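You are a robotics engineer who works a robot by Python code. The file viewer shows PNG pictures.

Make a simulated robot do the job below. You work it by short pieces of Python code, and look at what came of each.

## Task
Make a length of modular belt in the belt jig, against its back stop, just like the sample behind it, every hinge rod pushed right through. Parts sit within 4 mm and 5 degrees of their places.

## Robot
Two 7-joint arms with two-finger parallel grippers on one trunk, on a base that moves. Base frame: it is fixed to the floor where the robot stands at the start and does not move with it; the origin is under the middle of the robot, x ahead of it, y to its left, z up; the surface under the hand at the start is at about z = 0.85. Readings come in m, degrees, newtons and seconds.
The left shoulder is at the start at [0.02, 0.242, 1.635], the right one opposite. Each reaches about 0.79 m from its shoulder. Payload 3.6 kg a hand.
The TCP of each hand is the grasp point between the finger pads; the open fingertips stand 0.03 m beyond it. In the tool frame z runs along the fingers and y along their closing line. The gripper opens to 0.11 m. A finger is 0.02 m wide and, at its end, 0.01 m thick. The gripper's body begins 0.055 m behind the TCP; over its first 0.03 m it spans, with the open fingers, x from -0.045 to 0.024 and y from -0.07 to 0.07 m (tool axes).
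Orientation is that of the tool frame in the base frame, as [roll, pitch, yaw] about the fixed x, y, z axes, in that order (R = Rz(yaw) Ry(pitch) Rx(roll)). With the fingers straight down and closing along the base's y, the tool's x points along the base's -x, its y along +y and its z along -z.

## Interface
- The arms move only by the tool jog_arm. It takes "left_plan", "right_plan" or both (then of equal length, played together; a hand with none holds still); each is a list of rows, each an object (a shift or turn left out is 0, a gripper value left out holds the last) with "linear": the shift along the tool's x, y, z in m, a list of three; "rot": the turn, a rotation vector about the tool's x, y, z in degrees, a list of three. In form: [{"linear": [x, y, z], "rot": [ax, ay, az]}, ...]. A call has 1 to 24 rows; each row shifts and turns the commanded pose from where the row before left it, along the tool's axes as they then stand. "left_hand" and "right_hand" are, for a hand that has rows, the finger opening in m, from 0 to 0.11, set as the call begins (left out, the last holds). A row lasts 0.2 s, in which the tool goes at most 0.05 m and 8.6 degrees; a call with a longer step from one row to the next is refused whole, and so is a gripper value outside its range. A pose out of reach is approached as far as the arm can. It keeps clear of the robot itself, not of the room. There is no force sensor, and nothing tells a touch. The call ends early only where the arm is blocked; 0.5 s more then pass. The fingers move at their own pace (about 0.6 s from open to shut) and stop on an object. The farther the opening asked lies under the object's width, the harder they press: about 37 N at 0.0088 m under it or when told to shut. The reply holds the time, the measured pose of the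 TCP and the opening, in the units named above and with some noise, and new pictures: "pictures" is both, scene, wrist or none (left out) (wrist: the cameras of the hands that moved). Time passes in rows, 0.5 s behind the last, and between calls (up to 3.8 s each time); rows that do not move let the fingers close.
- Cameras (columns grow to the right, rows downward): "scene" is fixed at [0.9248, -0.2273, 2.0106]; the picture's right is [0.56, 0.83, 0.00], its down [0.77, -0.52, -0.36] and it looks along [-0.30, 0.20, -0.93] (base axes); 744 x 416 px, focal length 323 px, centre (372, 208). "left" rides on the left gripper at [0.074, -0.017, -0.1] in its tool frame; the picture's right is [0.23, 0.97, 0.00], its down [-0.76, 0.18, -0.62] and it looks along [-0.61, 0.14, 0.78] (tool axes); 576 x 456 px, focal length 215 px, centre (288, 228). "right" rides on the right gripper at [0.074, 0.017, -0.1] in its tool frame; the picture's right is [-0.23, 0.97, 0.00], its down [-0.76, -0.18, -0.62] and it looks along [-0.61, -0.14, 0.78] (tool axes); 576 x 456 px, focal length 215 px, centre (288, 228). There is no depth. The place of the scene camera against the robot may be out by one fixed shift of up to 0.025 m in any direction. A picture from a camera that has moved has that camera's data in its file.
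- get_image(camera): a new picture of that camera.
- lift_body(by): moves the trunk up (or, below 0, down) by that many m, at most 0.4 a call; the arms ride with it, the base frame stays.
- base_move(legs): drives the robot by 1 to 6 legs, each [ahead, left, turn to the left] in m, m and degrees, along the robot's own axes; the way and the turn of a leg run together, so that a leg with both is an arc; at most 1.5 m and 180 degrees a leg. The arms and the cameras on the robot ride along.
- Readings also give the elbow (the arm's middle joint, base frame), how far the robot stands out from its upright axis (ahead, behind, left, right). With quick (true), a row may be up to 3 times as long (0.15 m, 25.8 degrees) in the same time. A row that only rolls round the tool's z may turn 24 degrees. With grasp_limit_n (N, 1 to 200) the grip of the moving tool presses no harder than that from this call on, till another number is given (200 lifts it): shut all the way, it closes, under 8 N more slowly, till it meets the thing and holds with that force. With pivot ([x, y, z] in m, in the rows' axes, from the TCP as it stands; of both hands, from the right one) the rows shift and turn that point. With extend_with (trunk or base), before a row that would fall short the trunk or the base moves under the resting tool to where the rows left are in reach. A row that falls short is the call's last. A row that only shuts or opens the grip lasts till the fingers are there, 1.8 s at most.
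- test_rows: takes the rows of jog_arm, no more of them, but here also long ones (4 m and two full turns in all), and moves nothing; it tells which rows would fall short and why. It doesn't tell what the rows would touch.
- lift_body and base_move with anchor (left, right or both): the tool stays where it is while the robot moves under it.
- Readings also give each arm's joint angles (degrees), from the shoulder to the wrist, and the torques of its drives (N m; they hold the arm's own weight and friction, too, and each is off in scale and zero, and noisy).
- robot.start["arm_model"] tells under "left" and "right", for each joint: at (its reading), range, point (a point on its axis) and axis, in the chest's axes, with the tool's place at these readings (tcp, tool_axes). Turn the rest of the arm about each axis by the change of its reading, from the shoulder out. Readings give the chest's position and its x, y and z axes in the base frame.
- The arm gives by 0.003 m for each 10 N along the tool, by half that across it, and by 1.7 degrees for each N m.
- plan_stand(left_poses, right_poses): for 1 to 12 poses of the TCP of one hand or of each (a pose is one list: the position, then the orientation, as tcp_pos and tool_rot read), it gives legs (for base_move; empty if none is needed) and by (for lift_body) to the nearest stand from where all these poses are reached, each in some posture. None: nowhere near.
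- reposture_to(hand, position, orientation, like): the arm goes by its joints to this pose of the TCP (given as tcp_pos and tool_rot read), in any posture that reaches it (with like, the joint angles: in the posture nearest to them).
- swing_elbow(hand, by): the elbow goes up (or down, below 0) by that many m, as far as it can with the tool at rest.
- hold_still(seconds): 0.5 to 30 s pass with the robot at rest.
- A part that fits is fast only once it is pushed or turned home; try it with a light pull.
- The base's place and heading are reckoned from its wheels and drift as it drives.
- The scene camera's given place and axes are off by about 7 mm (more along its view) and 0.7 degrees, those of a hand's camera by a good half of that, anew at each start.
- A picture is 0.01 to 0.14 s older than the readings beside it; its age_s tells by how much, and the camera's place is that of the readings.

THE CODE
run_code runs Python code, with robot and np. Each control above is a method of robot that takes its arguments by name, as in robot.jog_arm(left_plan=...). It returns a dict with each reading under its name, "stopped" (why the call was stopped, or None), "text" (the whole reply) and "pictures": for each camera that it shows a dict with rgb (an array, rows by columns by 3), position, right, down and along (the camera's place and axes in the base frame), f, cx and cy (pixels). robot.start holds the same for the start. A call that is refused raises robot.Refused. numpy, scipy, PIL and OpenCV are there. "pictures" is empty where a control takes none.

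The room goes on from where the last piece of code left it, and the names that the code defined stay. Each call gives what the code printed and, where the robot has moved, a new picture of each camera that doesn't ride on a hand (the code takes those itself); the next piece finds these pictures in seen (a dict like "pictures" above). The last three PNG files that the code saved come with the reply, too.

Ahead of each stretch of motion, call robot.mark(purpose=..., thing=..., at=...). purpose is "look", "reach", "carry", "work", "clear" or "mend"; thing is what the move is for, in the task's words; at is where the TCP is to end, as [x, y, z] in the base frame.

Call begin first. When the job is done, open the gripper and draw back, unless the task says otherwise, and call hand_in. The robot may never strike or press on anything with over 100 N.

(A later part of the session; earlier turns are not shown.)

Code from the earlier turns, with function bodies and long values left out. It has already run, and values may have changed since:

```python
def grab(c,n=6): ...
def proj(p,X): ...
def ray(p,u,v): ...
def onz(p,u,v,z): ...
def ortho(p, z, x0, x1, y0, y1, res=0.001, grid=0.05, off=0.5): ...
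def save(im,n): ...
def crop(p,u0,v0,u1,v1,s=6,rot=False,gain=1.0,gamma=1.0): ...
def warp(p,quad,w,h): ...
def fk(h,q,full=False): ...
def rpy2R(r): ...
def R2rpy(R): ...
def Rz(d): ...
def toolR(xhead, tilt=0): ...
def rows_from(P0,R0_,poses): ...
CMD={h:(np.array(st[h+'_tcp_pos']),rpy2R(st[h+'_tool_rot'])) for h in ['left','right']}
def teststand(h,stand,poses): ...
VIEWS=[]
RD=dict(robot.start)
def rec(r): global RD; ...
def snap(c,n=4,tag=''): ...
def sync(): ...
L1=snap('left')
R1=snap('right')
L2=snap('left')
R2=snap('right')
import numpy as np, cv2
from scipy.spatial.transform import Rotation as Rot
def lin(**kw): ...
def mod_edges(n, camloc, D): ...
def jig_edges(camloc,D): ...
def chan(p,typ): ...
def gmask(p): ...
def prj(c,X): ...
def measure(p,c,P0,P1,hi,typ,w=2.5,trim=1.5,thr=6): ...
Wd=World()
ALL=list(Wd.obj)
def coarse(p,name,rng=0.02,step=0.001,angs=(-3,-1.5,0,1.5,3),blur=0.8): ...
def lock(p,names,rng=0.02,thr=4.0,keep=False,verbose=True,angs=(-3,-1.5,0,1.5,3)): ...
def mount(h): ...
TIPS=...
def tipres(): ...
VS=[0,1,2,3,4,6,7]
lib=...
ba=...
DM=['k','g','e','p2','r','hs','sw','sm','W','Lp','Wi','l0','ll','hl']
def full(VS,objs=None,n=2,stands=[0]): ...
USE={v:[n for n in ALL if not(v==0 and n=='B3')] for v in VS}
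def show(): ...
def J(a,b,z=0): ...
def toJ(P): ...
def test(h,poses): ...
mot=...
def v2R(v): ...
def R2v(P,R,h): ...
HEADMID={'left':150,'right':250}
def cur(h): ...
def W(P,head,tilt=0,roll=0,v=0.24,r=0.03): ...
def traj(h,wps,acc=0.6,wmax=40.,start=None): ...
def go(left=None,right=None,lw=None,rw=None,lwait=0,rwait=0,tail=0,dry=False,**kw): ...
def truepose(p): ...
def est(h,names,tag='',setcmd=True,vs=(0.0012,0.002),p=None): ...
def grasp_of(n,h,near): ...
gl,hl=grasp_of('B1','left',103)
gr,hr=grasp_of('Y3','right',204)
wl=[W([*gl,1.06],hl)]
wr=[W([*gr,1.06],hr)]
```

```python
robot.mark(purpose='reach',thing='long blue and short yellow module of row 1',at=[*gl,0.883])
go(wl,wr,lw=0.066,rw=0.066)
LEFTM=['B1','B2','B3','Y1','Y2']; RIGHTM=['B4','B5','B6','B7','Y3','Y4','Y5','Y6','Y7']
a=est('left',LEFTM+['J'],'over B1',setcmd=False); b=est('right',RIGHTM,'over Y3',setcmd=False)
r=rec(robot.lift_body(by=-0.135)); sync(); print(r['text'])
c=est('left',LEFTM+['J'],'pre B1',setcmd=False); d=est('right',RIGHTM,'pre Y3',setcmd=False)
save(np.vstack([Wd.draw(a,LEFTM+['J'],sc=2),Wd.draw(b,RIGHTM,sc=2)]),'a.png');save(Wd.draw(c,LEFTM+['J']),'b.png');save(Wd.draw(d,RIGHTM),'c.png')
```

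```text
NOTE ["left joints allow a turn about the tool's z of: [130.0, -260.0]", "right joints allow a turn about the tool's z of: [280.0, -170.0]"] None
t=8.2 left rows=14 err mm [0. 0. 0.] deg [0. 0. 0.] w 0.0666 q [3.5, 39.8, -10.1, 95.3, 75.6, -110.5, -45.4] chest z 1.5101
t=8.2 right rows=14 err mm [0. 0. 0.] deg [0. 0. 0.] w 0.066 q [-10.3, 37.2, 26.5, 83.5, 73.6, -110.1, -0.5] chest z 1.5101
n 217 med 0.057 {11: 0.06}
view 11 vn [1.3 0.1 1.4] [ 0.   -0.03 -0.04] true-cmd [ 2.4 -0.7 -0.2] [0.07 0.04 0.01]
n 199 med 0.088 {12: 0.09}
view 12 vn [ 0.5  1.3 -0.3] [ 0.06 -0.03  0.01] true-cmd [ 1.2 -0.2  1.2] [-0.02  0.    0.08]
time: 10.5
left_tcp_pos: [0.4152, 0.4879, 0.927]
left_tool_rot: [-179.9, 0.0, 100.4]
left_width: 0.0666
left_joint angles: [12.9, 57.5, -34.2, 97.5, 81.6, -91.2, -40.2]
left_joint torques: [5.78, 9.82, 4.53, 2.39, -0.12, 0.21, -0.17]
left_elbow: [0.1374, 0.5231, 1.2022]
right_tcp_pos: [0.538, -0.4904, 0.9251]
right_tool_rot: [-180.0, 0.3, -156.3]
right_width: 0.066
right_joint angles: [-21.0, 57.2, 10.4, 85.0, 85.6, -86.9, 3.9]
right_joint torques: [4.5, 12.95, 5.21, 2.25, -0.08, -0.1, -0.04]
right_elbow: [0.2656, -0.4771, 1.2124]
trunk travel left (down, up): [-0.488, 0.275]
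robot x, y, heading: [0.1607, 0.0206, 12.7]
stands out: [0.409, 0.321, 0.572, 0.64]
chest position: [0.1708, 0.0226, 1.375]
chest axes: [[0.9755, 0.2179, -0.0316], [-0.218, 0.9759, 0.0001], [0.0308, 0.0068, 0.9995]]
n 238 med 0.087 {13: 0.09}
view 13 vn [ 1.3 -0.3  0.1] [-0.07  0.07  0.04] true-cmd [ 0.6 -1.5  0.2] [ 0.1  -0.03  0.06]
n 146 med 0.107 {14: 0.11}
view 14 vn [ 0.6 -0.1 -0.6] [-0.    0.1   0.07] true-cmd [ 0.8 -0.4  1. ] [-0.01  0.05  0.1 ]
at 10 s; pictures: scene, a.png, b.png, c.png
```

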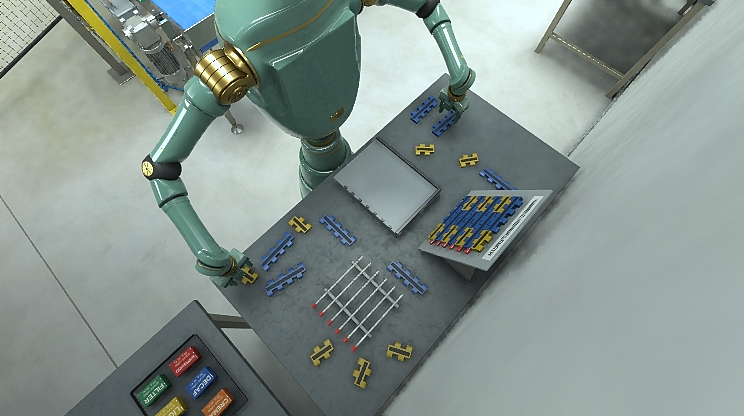

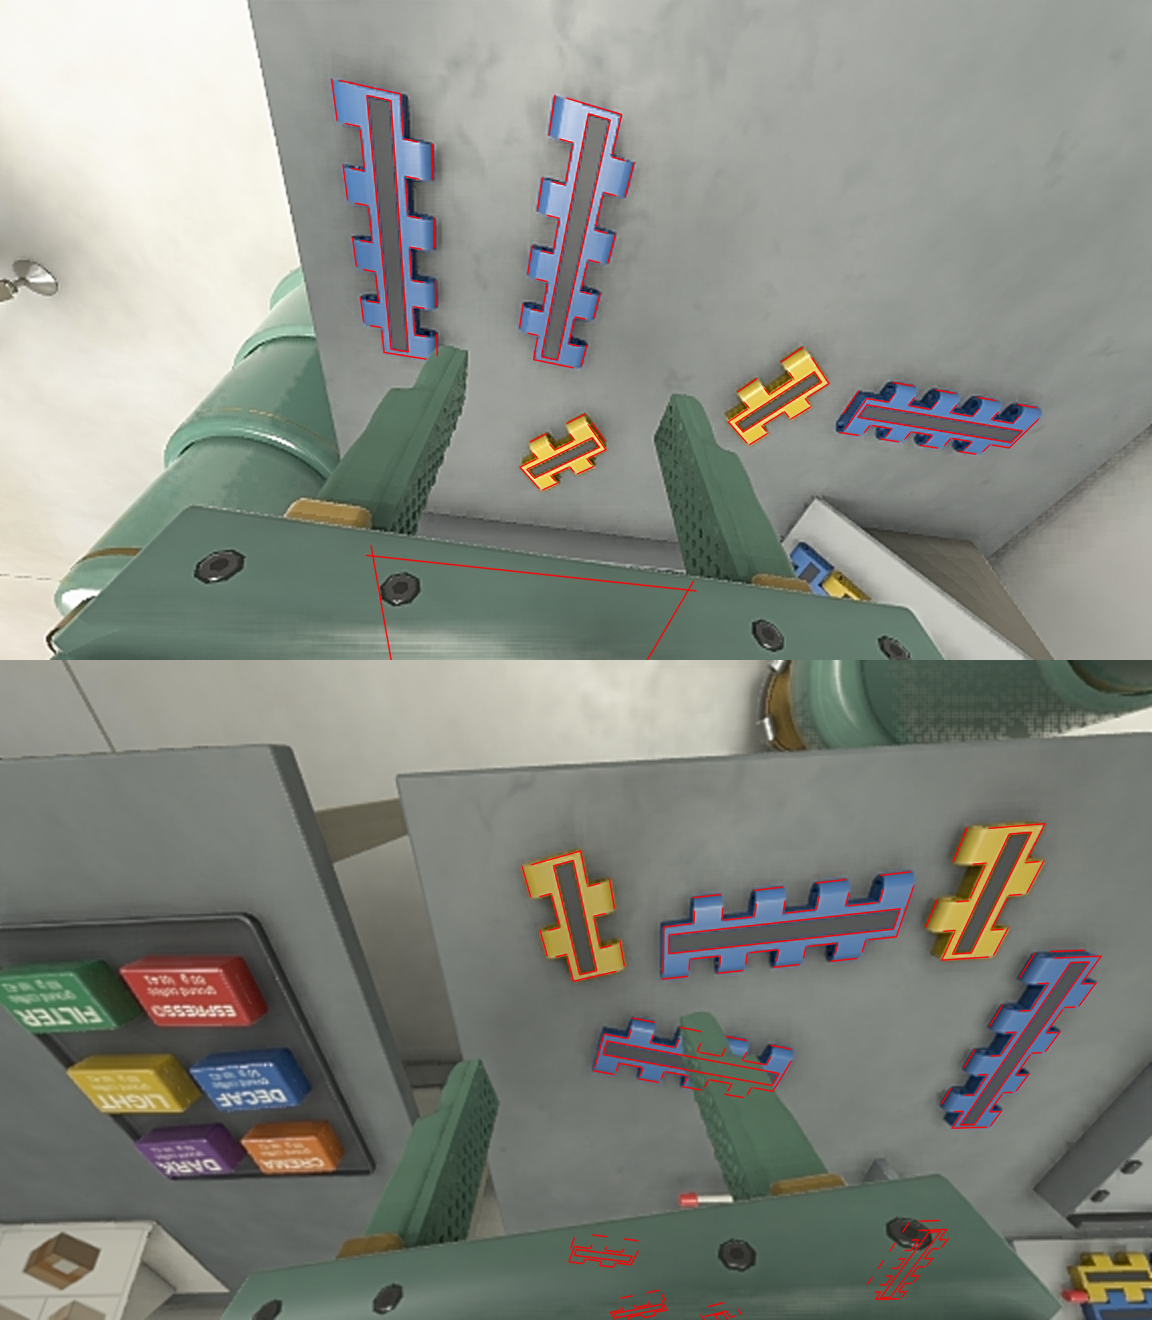

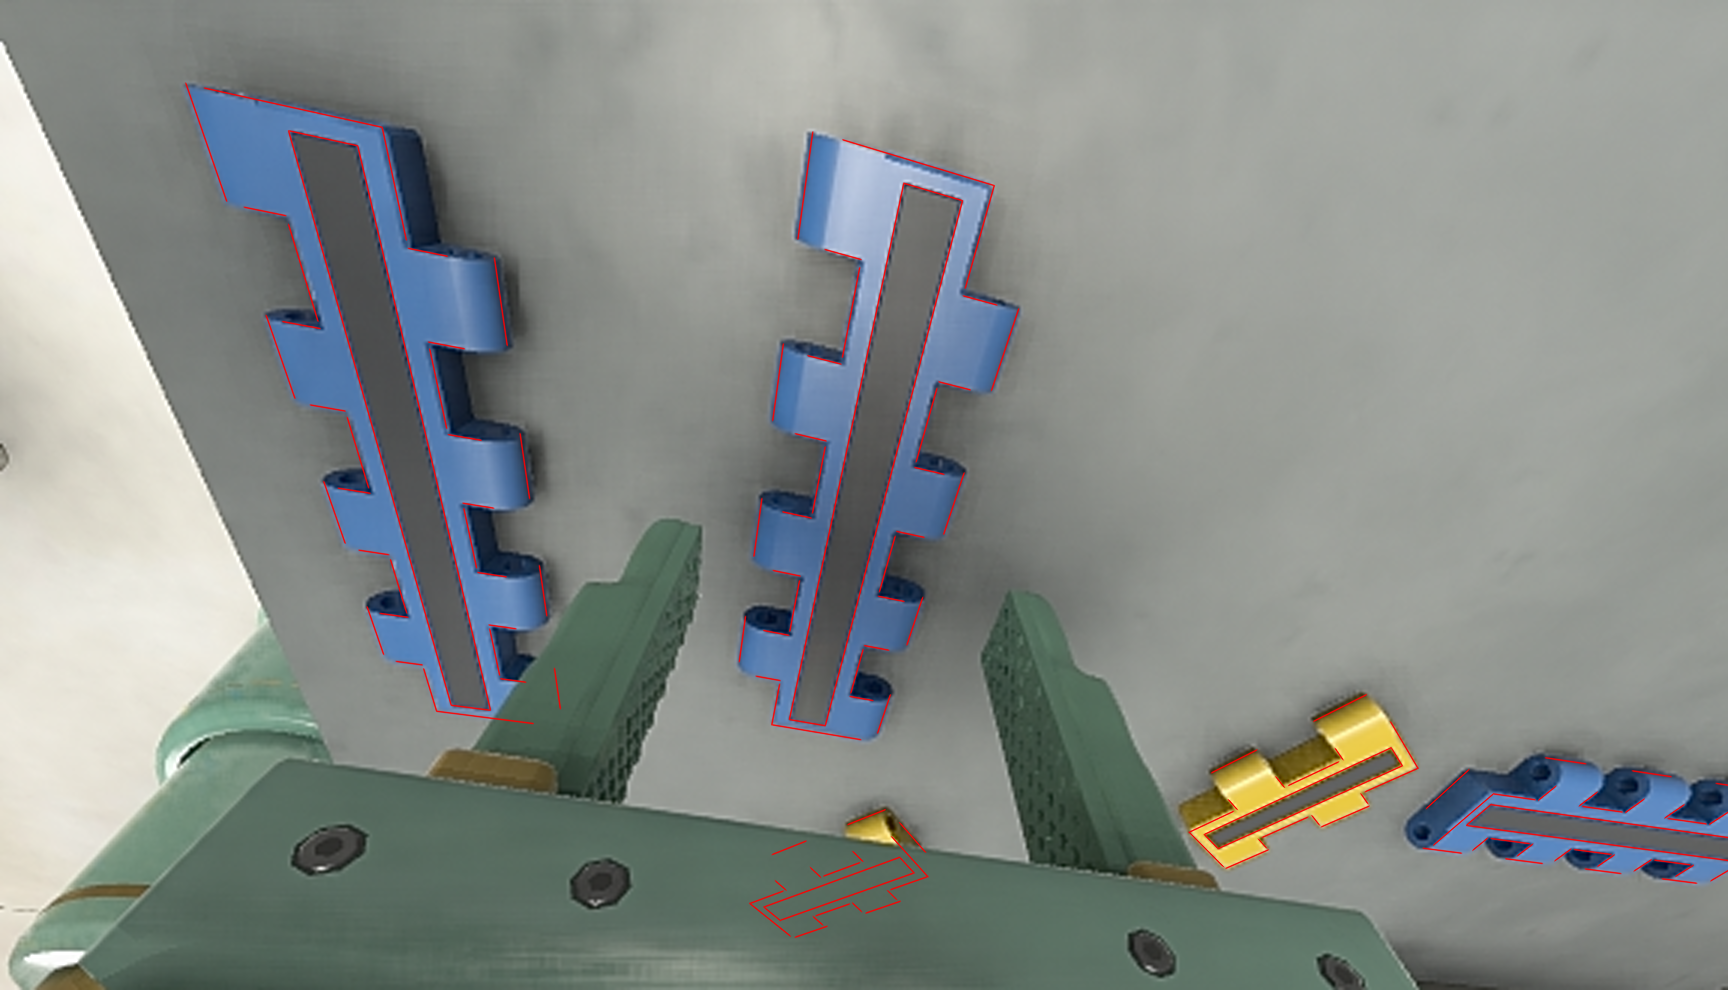

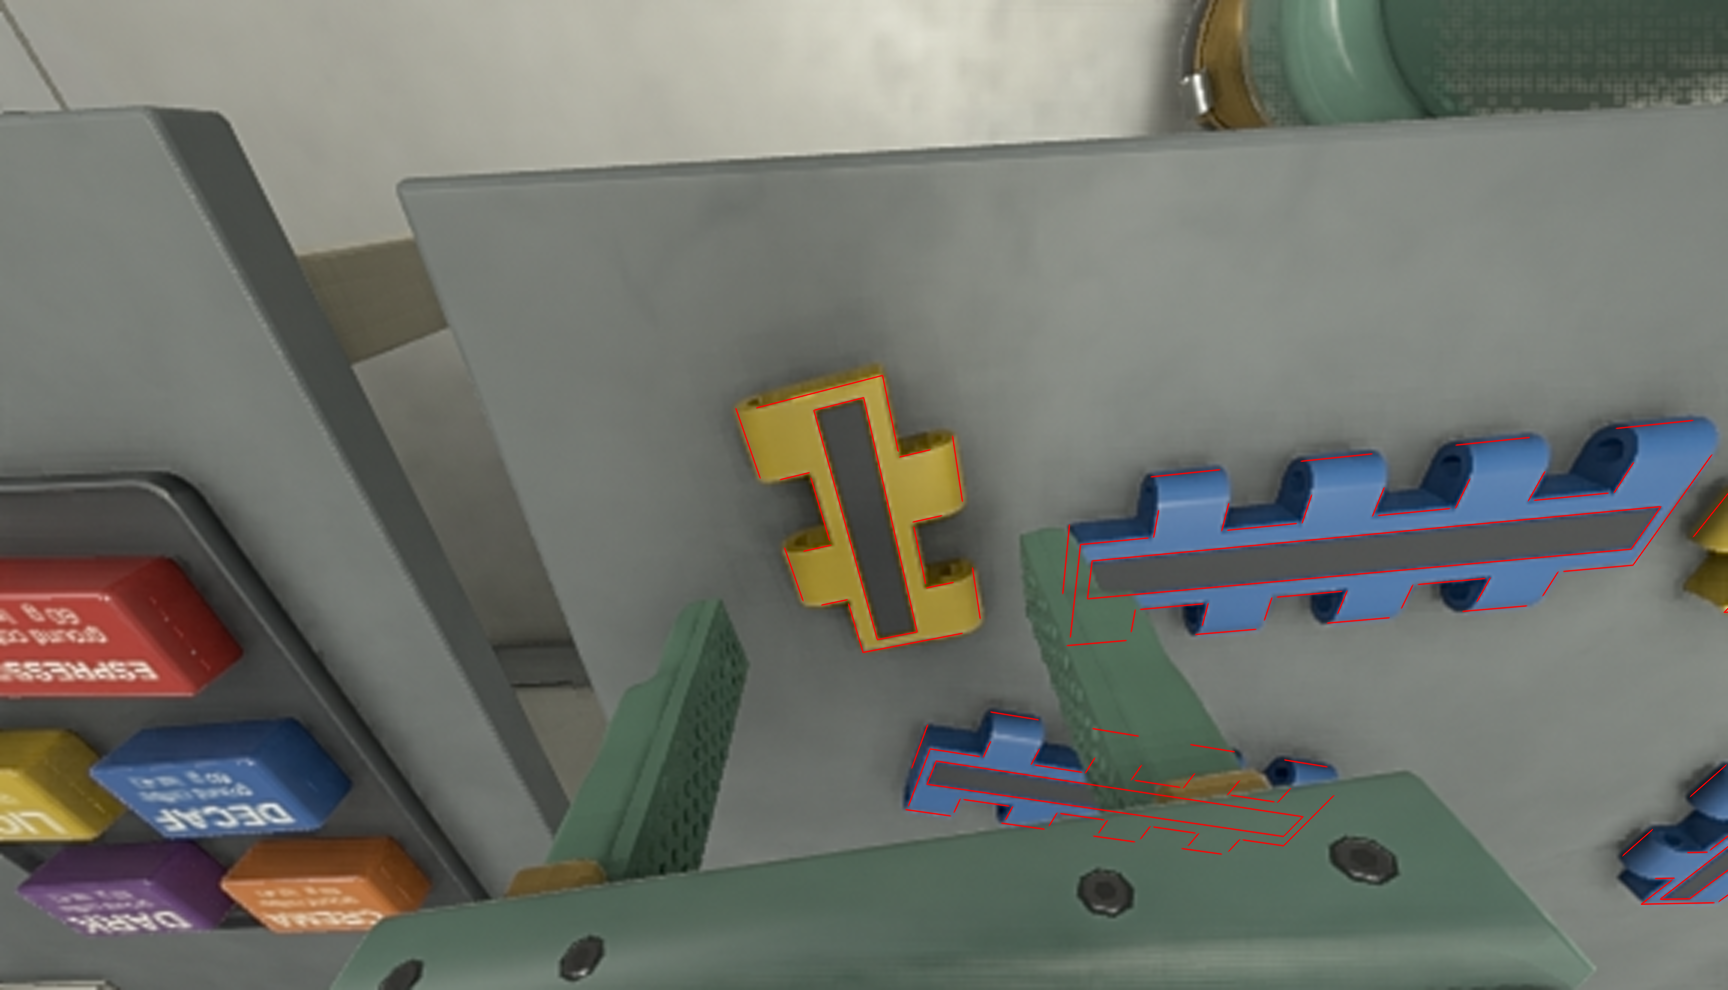

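```python
mot=mot.replace("'stands out','chest '))]","'stands out','chest ','left joints allow','right joints allow'))]"); exec(mot)
def plane_view(p,O,ex,ey,x0,x1,y0,y1,res=0.0001,gamma=0.5,grid=0.005,gain=1.0):
    c=Wd.campose(p); xs=np.arange(x0,x1,res); ys=np.arange(y1,y0,-res); X,Y=np.meshgrid(xs,ys)
    uv,_=prj(c,O+X[...,None]*ex+Y[...,None]*ey); uv=(uv-0.5).astype(np.float32)
    im=cv2.remap(p['rgb'].astype(np.float32),uv[...,0],uv[...,1],cv2.INTER_CUBIC)
    im=np.clip(255*(np.clip(im*gain,0,255)/255)**gamma,0,255).astype(np.uint8); ov=im.copy()
    if grid:
        for x in np.arange(np.ceil(x0/grid)*grid,x1,grid):
            k=int(round((x-x0)/res)); cv2.line(ov,(k,0),(k,im.shape[0]),(255,255,255),1); cv2.putText(im,f'{x*1000:.0f}',(k+2,12),0,0.4,(255,0,0),1)
        for y in np.arange(np.ceil(y0/grid)*grid,y1,grid):
            k=int(round((y1-y)/res)); cv2.line(ov,(0,k),(im.shape[1],k),(255,255,255),1); cv2.putText(im,f'{y*1000:.0f}',(2,k-2),0,0.4,(255,0,0),1)
    return cv2.addWeighted(ov,0.25,im,0.75,0)
def endview(p,n,uoff=None,**k):
    t,R=Wd.opose(n); cl=R.T@(Wd.campose(p)[0]-t); s=np.sign(cl[1]); L=(4 if n[0]=='B' else 2)*Wd.D['k']-Wd.D['e']
    return plane_view(p,t+R[:,1]*s*(L if uoff is None else uoff),-s*R[:,0],R[:,2],-0.035,0.035,-0.01,0.022,res=0.00008,**k)
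save(np.vstack([np.hstack([endview(c,'B3'),endview(R2,'B4')]),np.hstack([endview(L2,'B2'),endview(d,'B4',0.0577)]),np.hstack([endview(L2,'B1'),endview(R2,'B6')])]),'a.png')
```

```text
at 10 s; pictures: a.png
```

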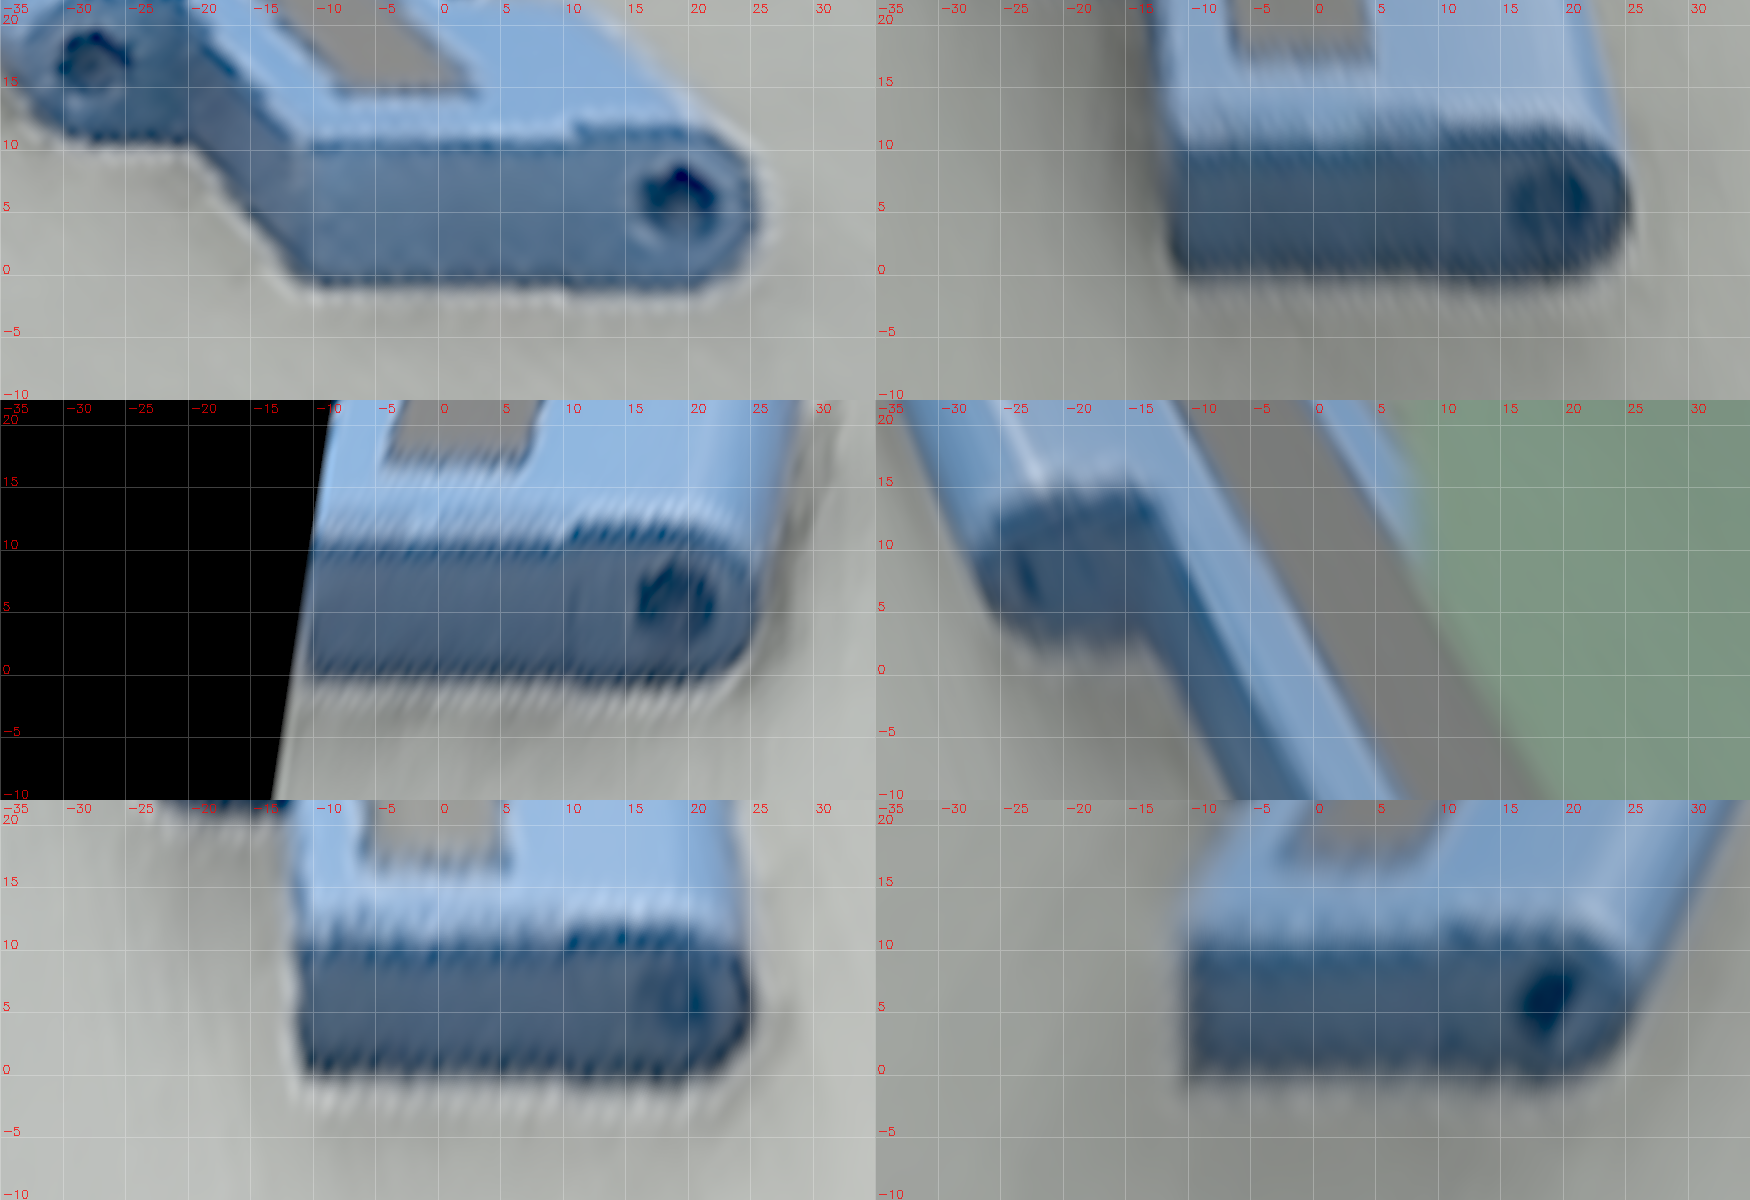

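```python
lib=lib.replace("        add([s*p2+lin(r=np.cos(al))","        if np.sin(al)>-0.2: add([s*p2+lin(r=np.cos(al))").replace("if s*camloc[1]>n/2*D['k']+0.25*camloc[2]:","if False:")
exec(lib)
Wd.D['r']=0.0065; DM=[d for d in DM if d!='r']; Wd.Z['T']-=0.0008
VS=[0,1,2,3,4,6,7,11,12,13,14]
full(VS); show(); print(np.round(tipres(),1))
for v in VS[1:]:
    P,R=truepose(VIEWS[v]); print(v,np.round(Wd.vn[v][:3]*1000,1),np.round(np.degrees(Wd.vn[v][3:]),2),'true-reading',np.round((P-VIEWS[v]['tcp'])*1000,1))
CMD['left']=truepose(c); CMD['right']=truepose(d)
gl,hl=grasp_of('B1','left',103); gr,hr=grasp_of('Y3','right',204); print(gl,hl,gr,hr,cur('left'),cur('right'))
GZ=0.0272
go([W([*gl,Wd.Z['T']+GZ],hl,v=0.08)],[W([*gr,Wd.Z['T']+GZ],hr,v=0.08)])
e=est('left',LEFTM,'at B1',setcmd=False); f=est('right',RIGHTM,'at Y3',setcmd=False)
save(Wd.draw(e,LEFTM),'b.png');save(Wd.draw(f,RIGHTM),'c.png')
```

```text
n 2294 med 0.053 {0: 0.05, 1: 0.05, 2: 0.04, 3: 0.04, 4: 0.05, 6: 0.05, 7: 0.07, 11: 0.04, 12: 0.08, 13: 0.06, 14: 0.06}
{'k': 18.96, 'g': 0.67, 'e': 0.47, 'p2': 18.87, 'r': 6.5, 'hs': 11.36, 'sw': 5.96, 'sm': 4.16, 'st': 0.1, 'W': 236.69, 'Lp': 320.6, 'hf': 12.0, 'wf': 10.0, 'Wi': 230.22, 'hl': 6.19, 'l0': 28.13, 'll': 6.67, 'hb': 12.0, 'wb': 10.0}
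{'T': 0.854, 'P': 0.8936}
left [2.6 1.  1.9] [0.11 0.01 0.19] [0.18 0.2  0.08]
right [-1.4 -1.1 -0.1] [-0.11 -0.37 -0.  ] [0.26 0.25 0.39]
scene [5.7 5.7 0.8] [-0.32 -0.15 -0.76] [0.26 0.3  0.08]
{0: array([-1.47,  2.67,  0.52])}
[ 0.4 -0.3  0.1  0.  -0.1 -0.5 -0.5  0.7 -0.3 -0.4  0.1  0.3  0.2 -0.1
 -0.1  0.5]
1 [-0.  -0.   0.1] [-0.07  0.01  0.05] true-reading [-0.9  0.5 -1.1]
2 [ 0.   0.  -0.3] [ 0.01  0.06 -0.03] true-reading [1.6 1.1 0.3]
3 [ 0.5 -0.6  0.3] [ 0.08 -0.   -0.  ] true-reading [ 0.6 -0.4 -0.5]
4 [-0.6  0.4 -0.4] [-0.05  0.02  0.04] true-reading [-0.7 -0.8  0.6]
6 [-0.5 -0.1  0.4] [-0.01  0.08  0.01] true-reading [-1.  -1.6  0.6]
7 [-0.7 -0.2 -0. ] [ 0.01 -0.03  0.02] true-reading [ 1.1 -0.   0.8]
11 [0.4 0.4 1.1] [-0.01 -0.04 -0.06] true-reading [ 1.5 -0.5 -0.4]
12 [ 0.2  0.7 -0.3] [ 0.05 -0.05 -0.01] true-reading [ 1.  -0.8  1.3]
13 [ 0.3 -0.2 -0.2] [-0.04  0.04  0.02] true-reading [-0.3 -1.3 -0.1]
14 [ 0.2 -0.5 -0.7] [-0.05  0.04 -0.01] true-reading [ 0.5 -1.1  1. ]
[0.41457797 0.48796617] 100.41135868998013 [ 0.53767379 -0.49212918] 203.94475950097822 [ 4.14877451e-01  4.86566622e-01  9.26859823e-01  1.00442713e+02
 -1.11645554e-01  2.20302430e-02] [ 5.38511691e-01 -4.91466227e-01  9.26076118e-01  2.03722188e+02
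  2.86879508e-01  5.46111822e-02]
t=11.8 left rows=4 err mm [-2.9 -0.8 -0.9] deg [-0.13  0.18 -0.01] w 0.0666 q [12.2, 52.5, -35.6, 89.5, 75.9, -85.3, -46.0] chest z 1.375
t=11.8 right rows=4 err mm [ 0.4 -0.2 -0.5] deg [-0.04  0.09  0.36] w 0.066 q [-13.7, 52.5, 4.3, 75.6, 80.2, -82.6, -2.9] chest z 1.375
n 206 med 0.075 {15: 0.08}
view 15 vn [ 0.2 -0.4  1.1] [-0.02 -0.03  0.06] true-cmd [-1.5 -1.1 -0.5] [0.05 0.13 0.02]
n 105 med 0.08 {16: 0.08}
view 16 vn [-0.7 -1.5 -0.4] [-0.01 -0.01  0.08] true-cmd [ 1.6 -1.1 -0.5] [-0.09  0.07  0.31]
at 12 s; pictures: scene, b.png, c.png
```

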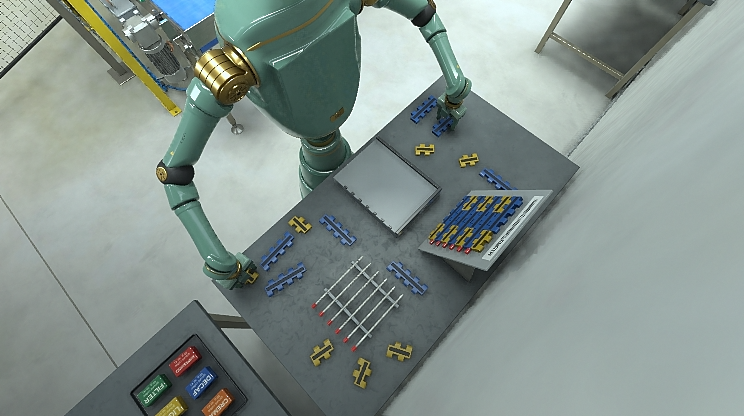

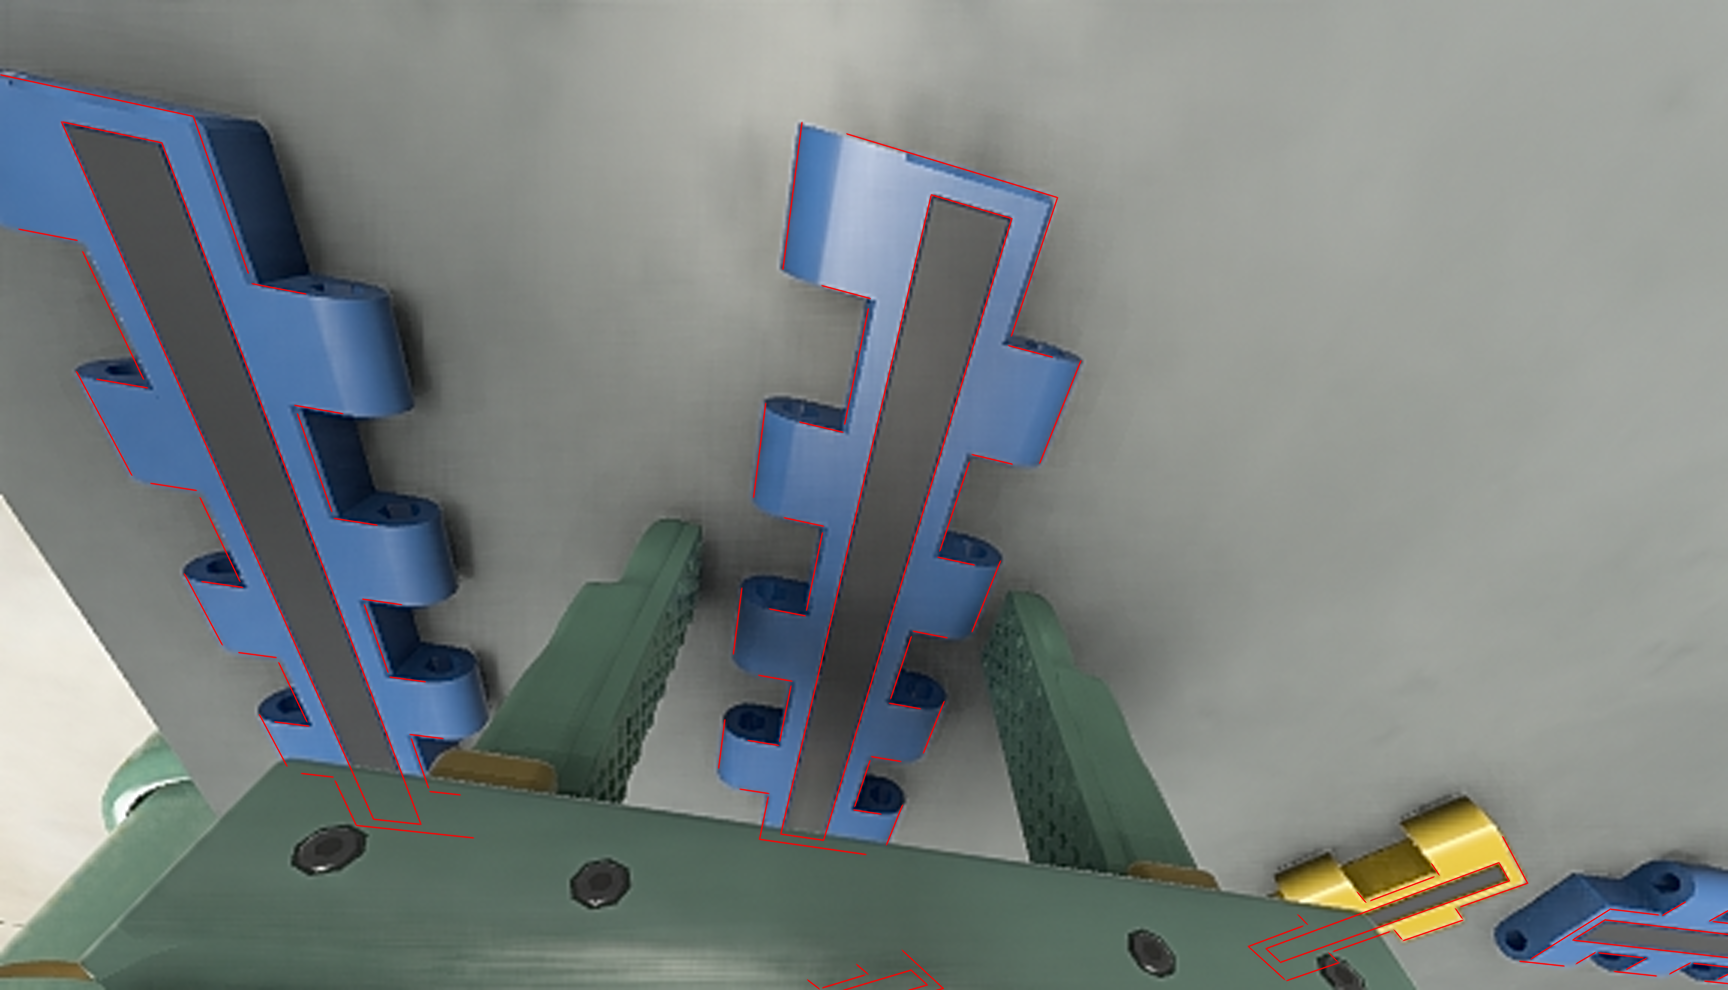

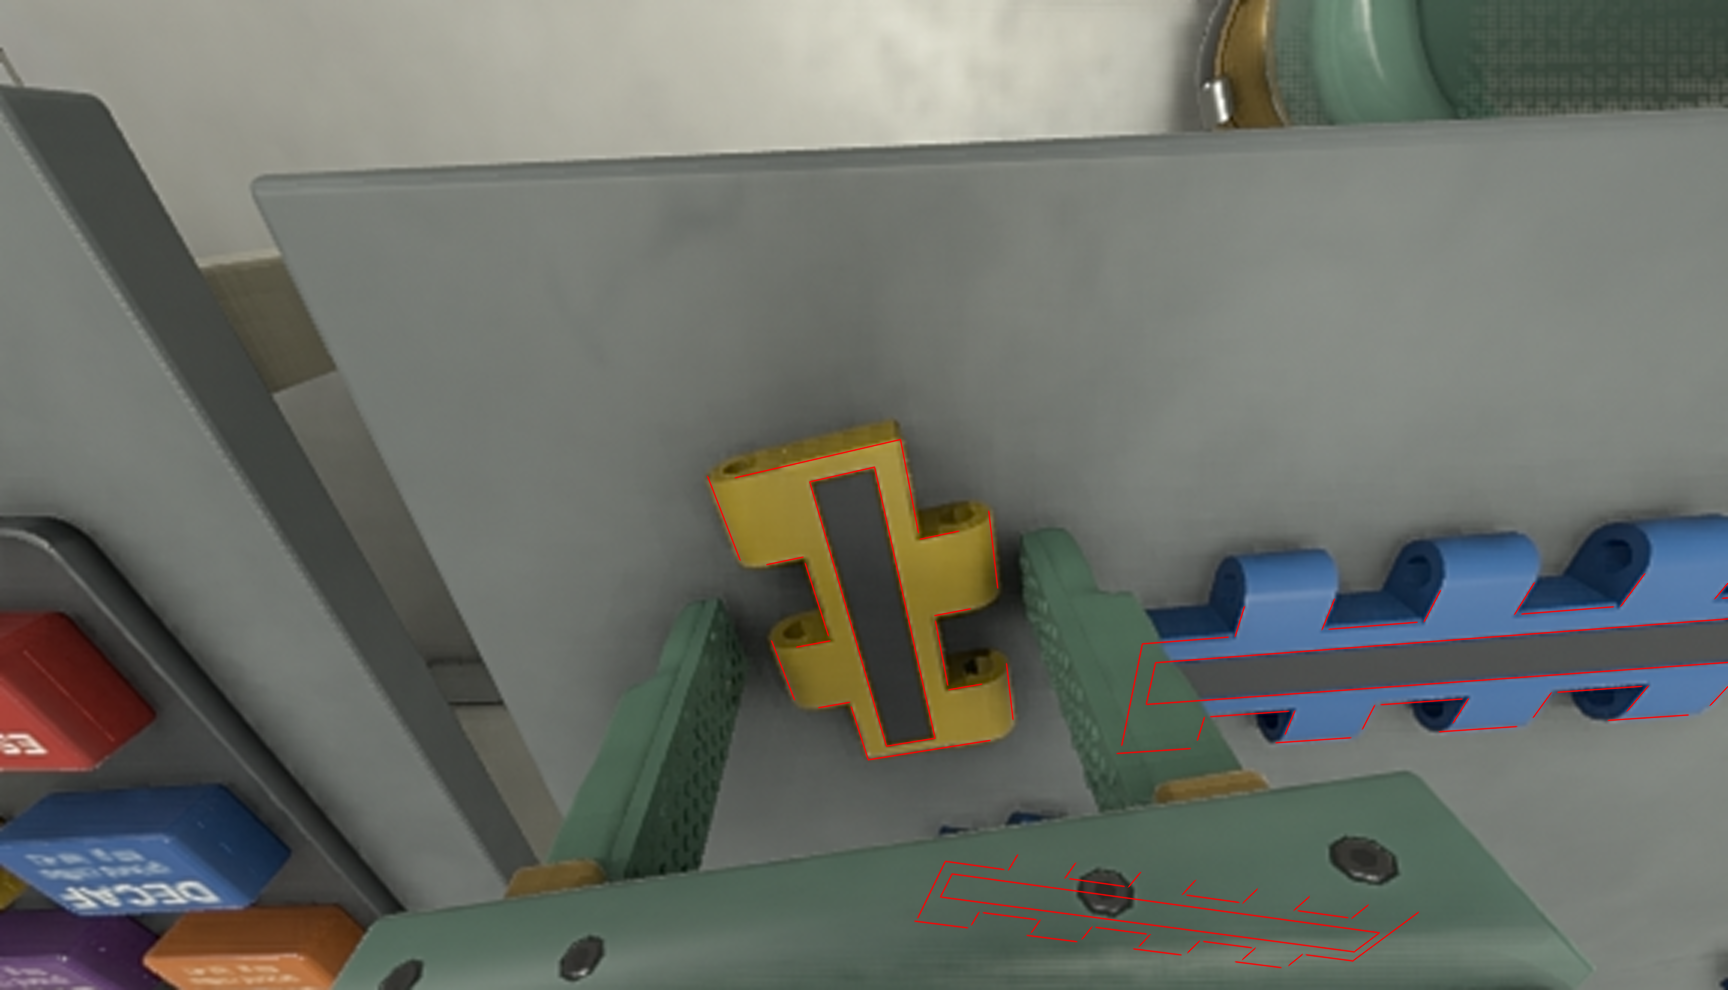

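```python
ba=ba.replace("o=s.obj[name]; x,y,ps=o['p']; c,sn=np.cos(ps),np.sin(ps)\n","o=s.obj[name]; x,y,ps=o['p'][:3]; c,sn=np.cos(ps),np.sin(ps)\n        if len(o['p'])==6: return np.array([x,y,o['p'][3]]),Rot.from_euler('xyz',[o['p'][4],o['p'][5],ps]).as_matrix()\n")
ba=ba.replace("for i in range(3): par.append((s.obj[n]['p'],i,s.obj[n]['p'][i],[0.02,0.02,0.2][i]","for i in range(len(s.obj[n]['p'])): par.append((s.obj[n]['p'],i,s.obj[n]['p'][i],[0.02,0.02,0.2,0.005,0.03,0.05][i]")
exec(ba); Wd.__class__=World
# finger outline
t,R,f_,cx,cy=mount('left')
for u,v in [(625,582),(590,585),(655,523),(700,524),(553,645)]:
    dd=R@np.array([(u/3-cx)/f_,(v/3-cy)/f_,1]); print(np.round(1000*(t+dd*(0.0098-t[0])/dd[0]),1))
HELD={}
def rel(P,R,t,Ro): return R.T@(t-P),R.T@Ro
def hold(h,n,p):
    P,R=truepose(p); t,Ro=rel(P,R,*Wd.opose(n)); t[1]=0; HELD[h]=[n,t,Ro]
hold('left','B1',e); hold('right','Y3',f); print(HELD)
def tool_for(h,t,Ro):
    n,tm,Rm=HELD[h]
    best=None
    for k in (0,180):
        R=Ro@Rz(k)@Rm.T; v=R2v(t-R@tm,R,h); want=JHD+(90 if h=='left' else 270)
        if abs((v[3]-want+180)%360-180)<90: best=v
    return best
JHD=np.degrees(Wd.obj['J']['p'][2]); RJ=Wd.opose('J')[1]
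def slot(row,side):  # row 0..6
    blue=(row%2==0)==(side=='L'); half=0.076 if blue else 0.038
    b0=-0.0011
    return (-0.0255-0.038*row, b0-half if side=='L' else b0-0.228+half)
def WV(v,vv=0.24,r=0.03,dz=0): 
    v=np.array(v,float); v[2]+=dz; return (v,vv,r)
a0,b0=slot(0,'L'); hov=tool_for('left',J(-0.044,b0-0.004,0.008),RJ); print(hov)
cl=cur('left'); cr=cur('right')
wl=[WV(cl,0.15,0.04,dz=0.085),WV(hov,0.24,0.03,dz=0.045),WV(hov,0.1)]
stage=tool_for('right',J(-0.06,-0.36,0.045),RJ)
wr=[WV(cr,0.15,0.04,dz=0.07),WV(stage)]
print(go(wl,wr,lwait=2,rwait=2,dry=True))
```

```text
[  9.8 -41.7  -1.5]
[  9.8 -46.6  -4.4]
[  9.8 -42.4  21.9]
[  9.8 -34.2  25.5]
[  9.8 -46.2 -21.8]
{'left': ['B1', array([0.00078359, 0.        , 0.0267416 ]), array([[-3.94199650e-04,  9.99999222e-01,  1.18358884e-03],
       [ 9.99997878e-01,  3.96591863e-04, -2.02159782e-03],
       [-2.02206565e-03,  1.18278941e-03, -9.99997256e-01]])], 'right': ['Y3', array([0.00099754, 0.        , 0.02665303]), array([[ 5.38448350e-03, -9.99984084e-01,  1.68489669e-03],
       [-9.99985072e-01, -5.38603914e-03, -9.20111941e-04],
       [ 9.29172216e-04, -1.67991721e-03, -9.99998157e-01]])]}
[ 6.25733868e-01  1.67026939e-01  9.28317062e-01  1.03007187e+02
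 -6.78146609e-02  1.15829183e-01]
left (15 rows): every row is in reach; right (15 rows): every row is in reach
at 12 s; pictures: scene
```

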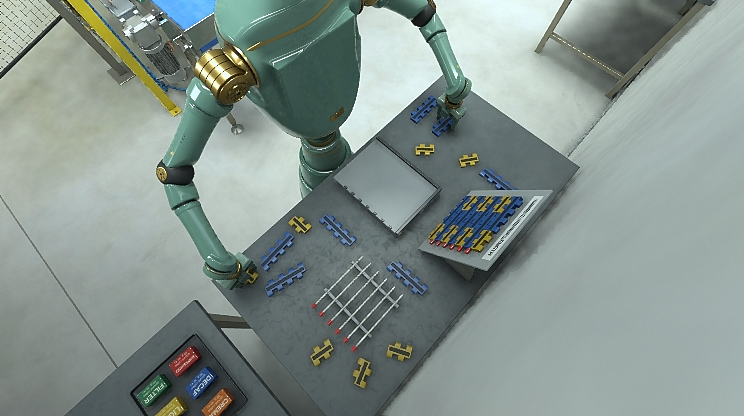

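```python
def inhand(h,p,verbose=True):
    n,tm,Rm=HELD[h]; P,R=truepose(p); t=P+R@tm; Ro=R@Rm; e=Rot.from_matrix(Ro).as_euler('xyz')
    Wd.obj['H']={'t':n[0],'z':'T','p':np.array([t[0],t[1],e[2],t[2],e[0],e[1]])}
    keepm=Wd.meas.get(p['id'],[])
    b=coarse(p,'H',0.003,0.0005,angs=np.arange(-8,8.1,1)); Wd.obj['H']['p'][:3]+=b[1:]
    for w in (4,2.5,2):
        Wd.measure(p,['H'],w=w); Wd.solve([p['id']],objs=['H'],vn=False,iters=3,verbose=(w==2 and verbose))
    Wd.meas[p['id']]=keepm
    t2,R2=rel(P,R,*Wd.opose('H'))
    if verbose: print('in hand',n,'score',round(b[0],1),np.round(t2*1000,1),'moved',np.round((t2-tm)*1000,1),np.round(np.degrees(Rot.from_matrix(R2@Rm.T).as_rotvec()),2),'sd',np.round(Wd.sd*[1000,1000,57,1000,57,57],2))
    HELD[h]=[n,t2,R2]
    t,Ro=Wd.opose('H'); print('  module in jig frame',np.round(toJ(t)*1000,1),np.round(Rot.from_matrix(RJ.T@Ro).as_euler('xyz',degrees=True),2))
robot.mark(purpose='carry',thing='modules of row 1',at=hov[:3].tolist())
go(wl,wr,lw=0.045,rw=0.045,lwait=2,rwait=2)
g=est('left',['J','Y1','Y2'],'hover B1',setcmd=False); inhand('left',g); save(Wd.draw(g,['J','H']),'a.png')
k=est('right',['J','B5','B7','B6','Y4'],'stage Y3',setcmd=False); inhand('right',k); save(Wd.draw(k,['J','H','B5']),'b.png')
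```

```text
t=16.0 left rows=15 err mm [-4.3  1.6  2.5] deg [ 0.08 -0.2  -0.11] w 0.051 q [46.9, 2.4, -57.4, 57.9, 70.0, -103.5, -13.4] chest z 1.3751
t=16.0 right rows=15 err mm [ 2.1  2.  -3.3] deg [0.28 0.12 0.31] w 0.0511 q [35.8, 25.1, -38.3, 80.9, 78.5, -117.6, -22.1] chest z 1.3751
n 18 med 0.018 {17: 0.02}
view 17 vn [-0.3 -0.2  0. ] [ 0.    0.02 -0.03] true-cmd [-3.3  0.4  2.7] [ 0.1  -0.34 -0.13]
n 92 med 0.077 {17: 0.08}
in hand B1 score 11.8 [ 0.5  0.  26.4] moved [-0.3  0.  -0.4] [ 0.3   0.14 -0.32] sd [0.08 0.06 0.04 0.14 0.19 0.33]
  module in jig frame [-47.  -80.3  11. ] [ 0.16 -0.06  0.19]
n 149 med 0.072 {18: 0.07}
view 18 vn [ 1.3 -2.5 -0.4] [-0.02 -0.02 -0.14] true-cmd [ 1.9  0.3 -2.4] [0.3  0.21 0.23]
n 39 med 0.075 {18: 0.07}
in hand Y3 score 13.3 [ 1.3  0.  26.3] moved [ 0.3  0.  -0.3] [-0.32  0.41 -0.41] sd [0.11 0.28 0.12 0.36 0.37 0.52]
  module in jig frame [ -58.1 -360.3   43. ] [-0.07  0.46  0.64]
at 16 s; pictures: scene, a.png, b.png
```

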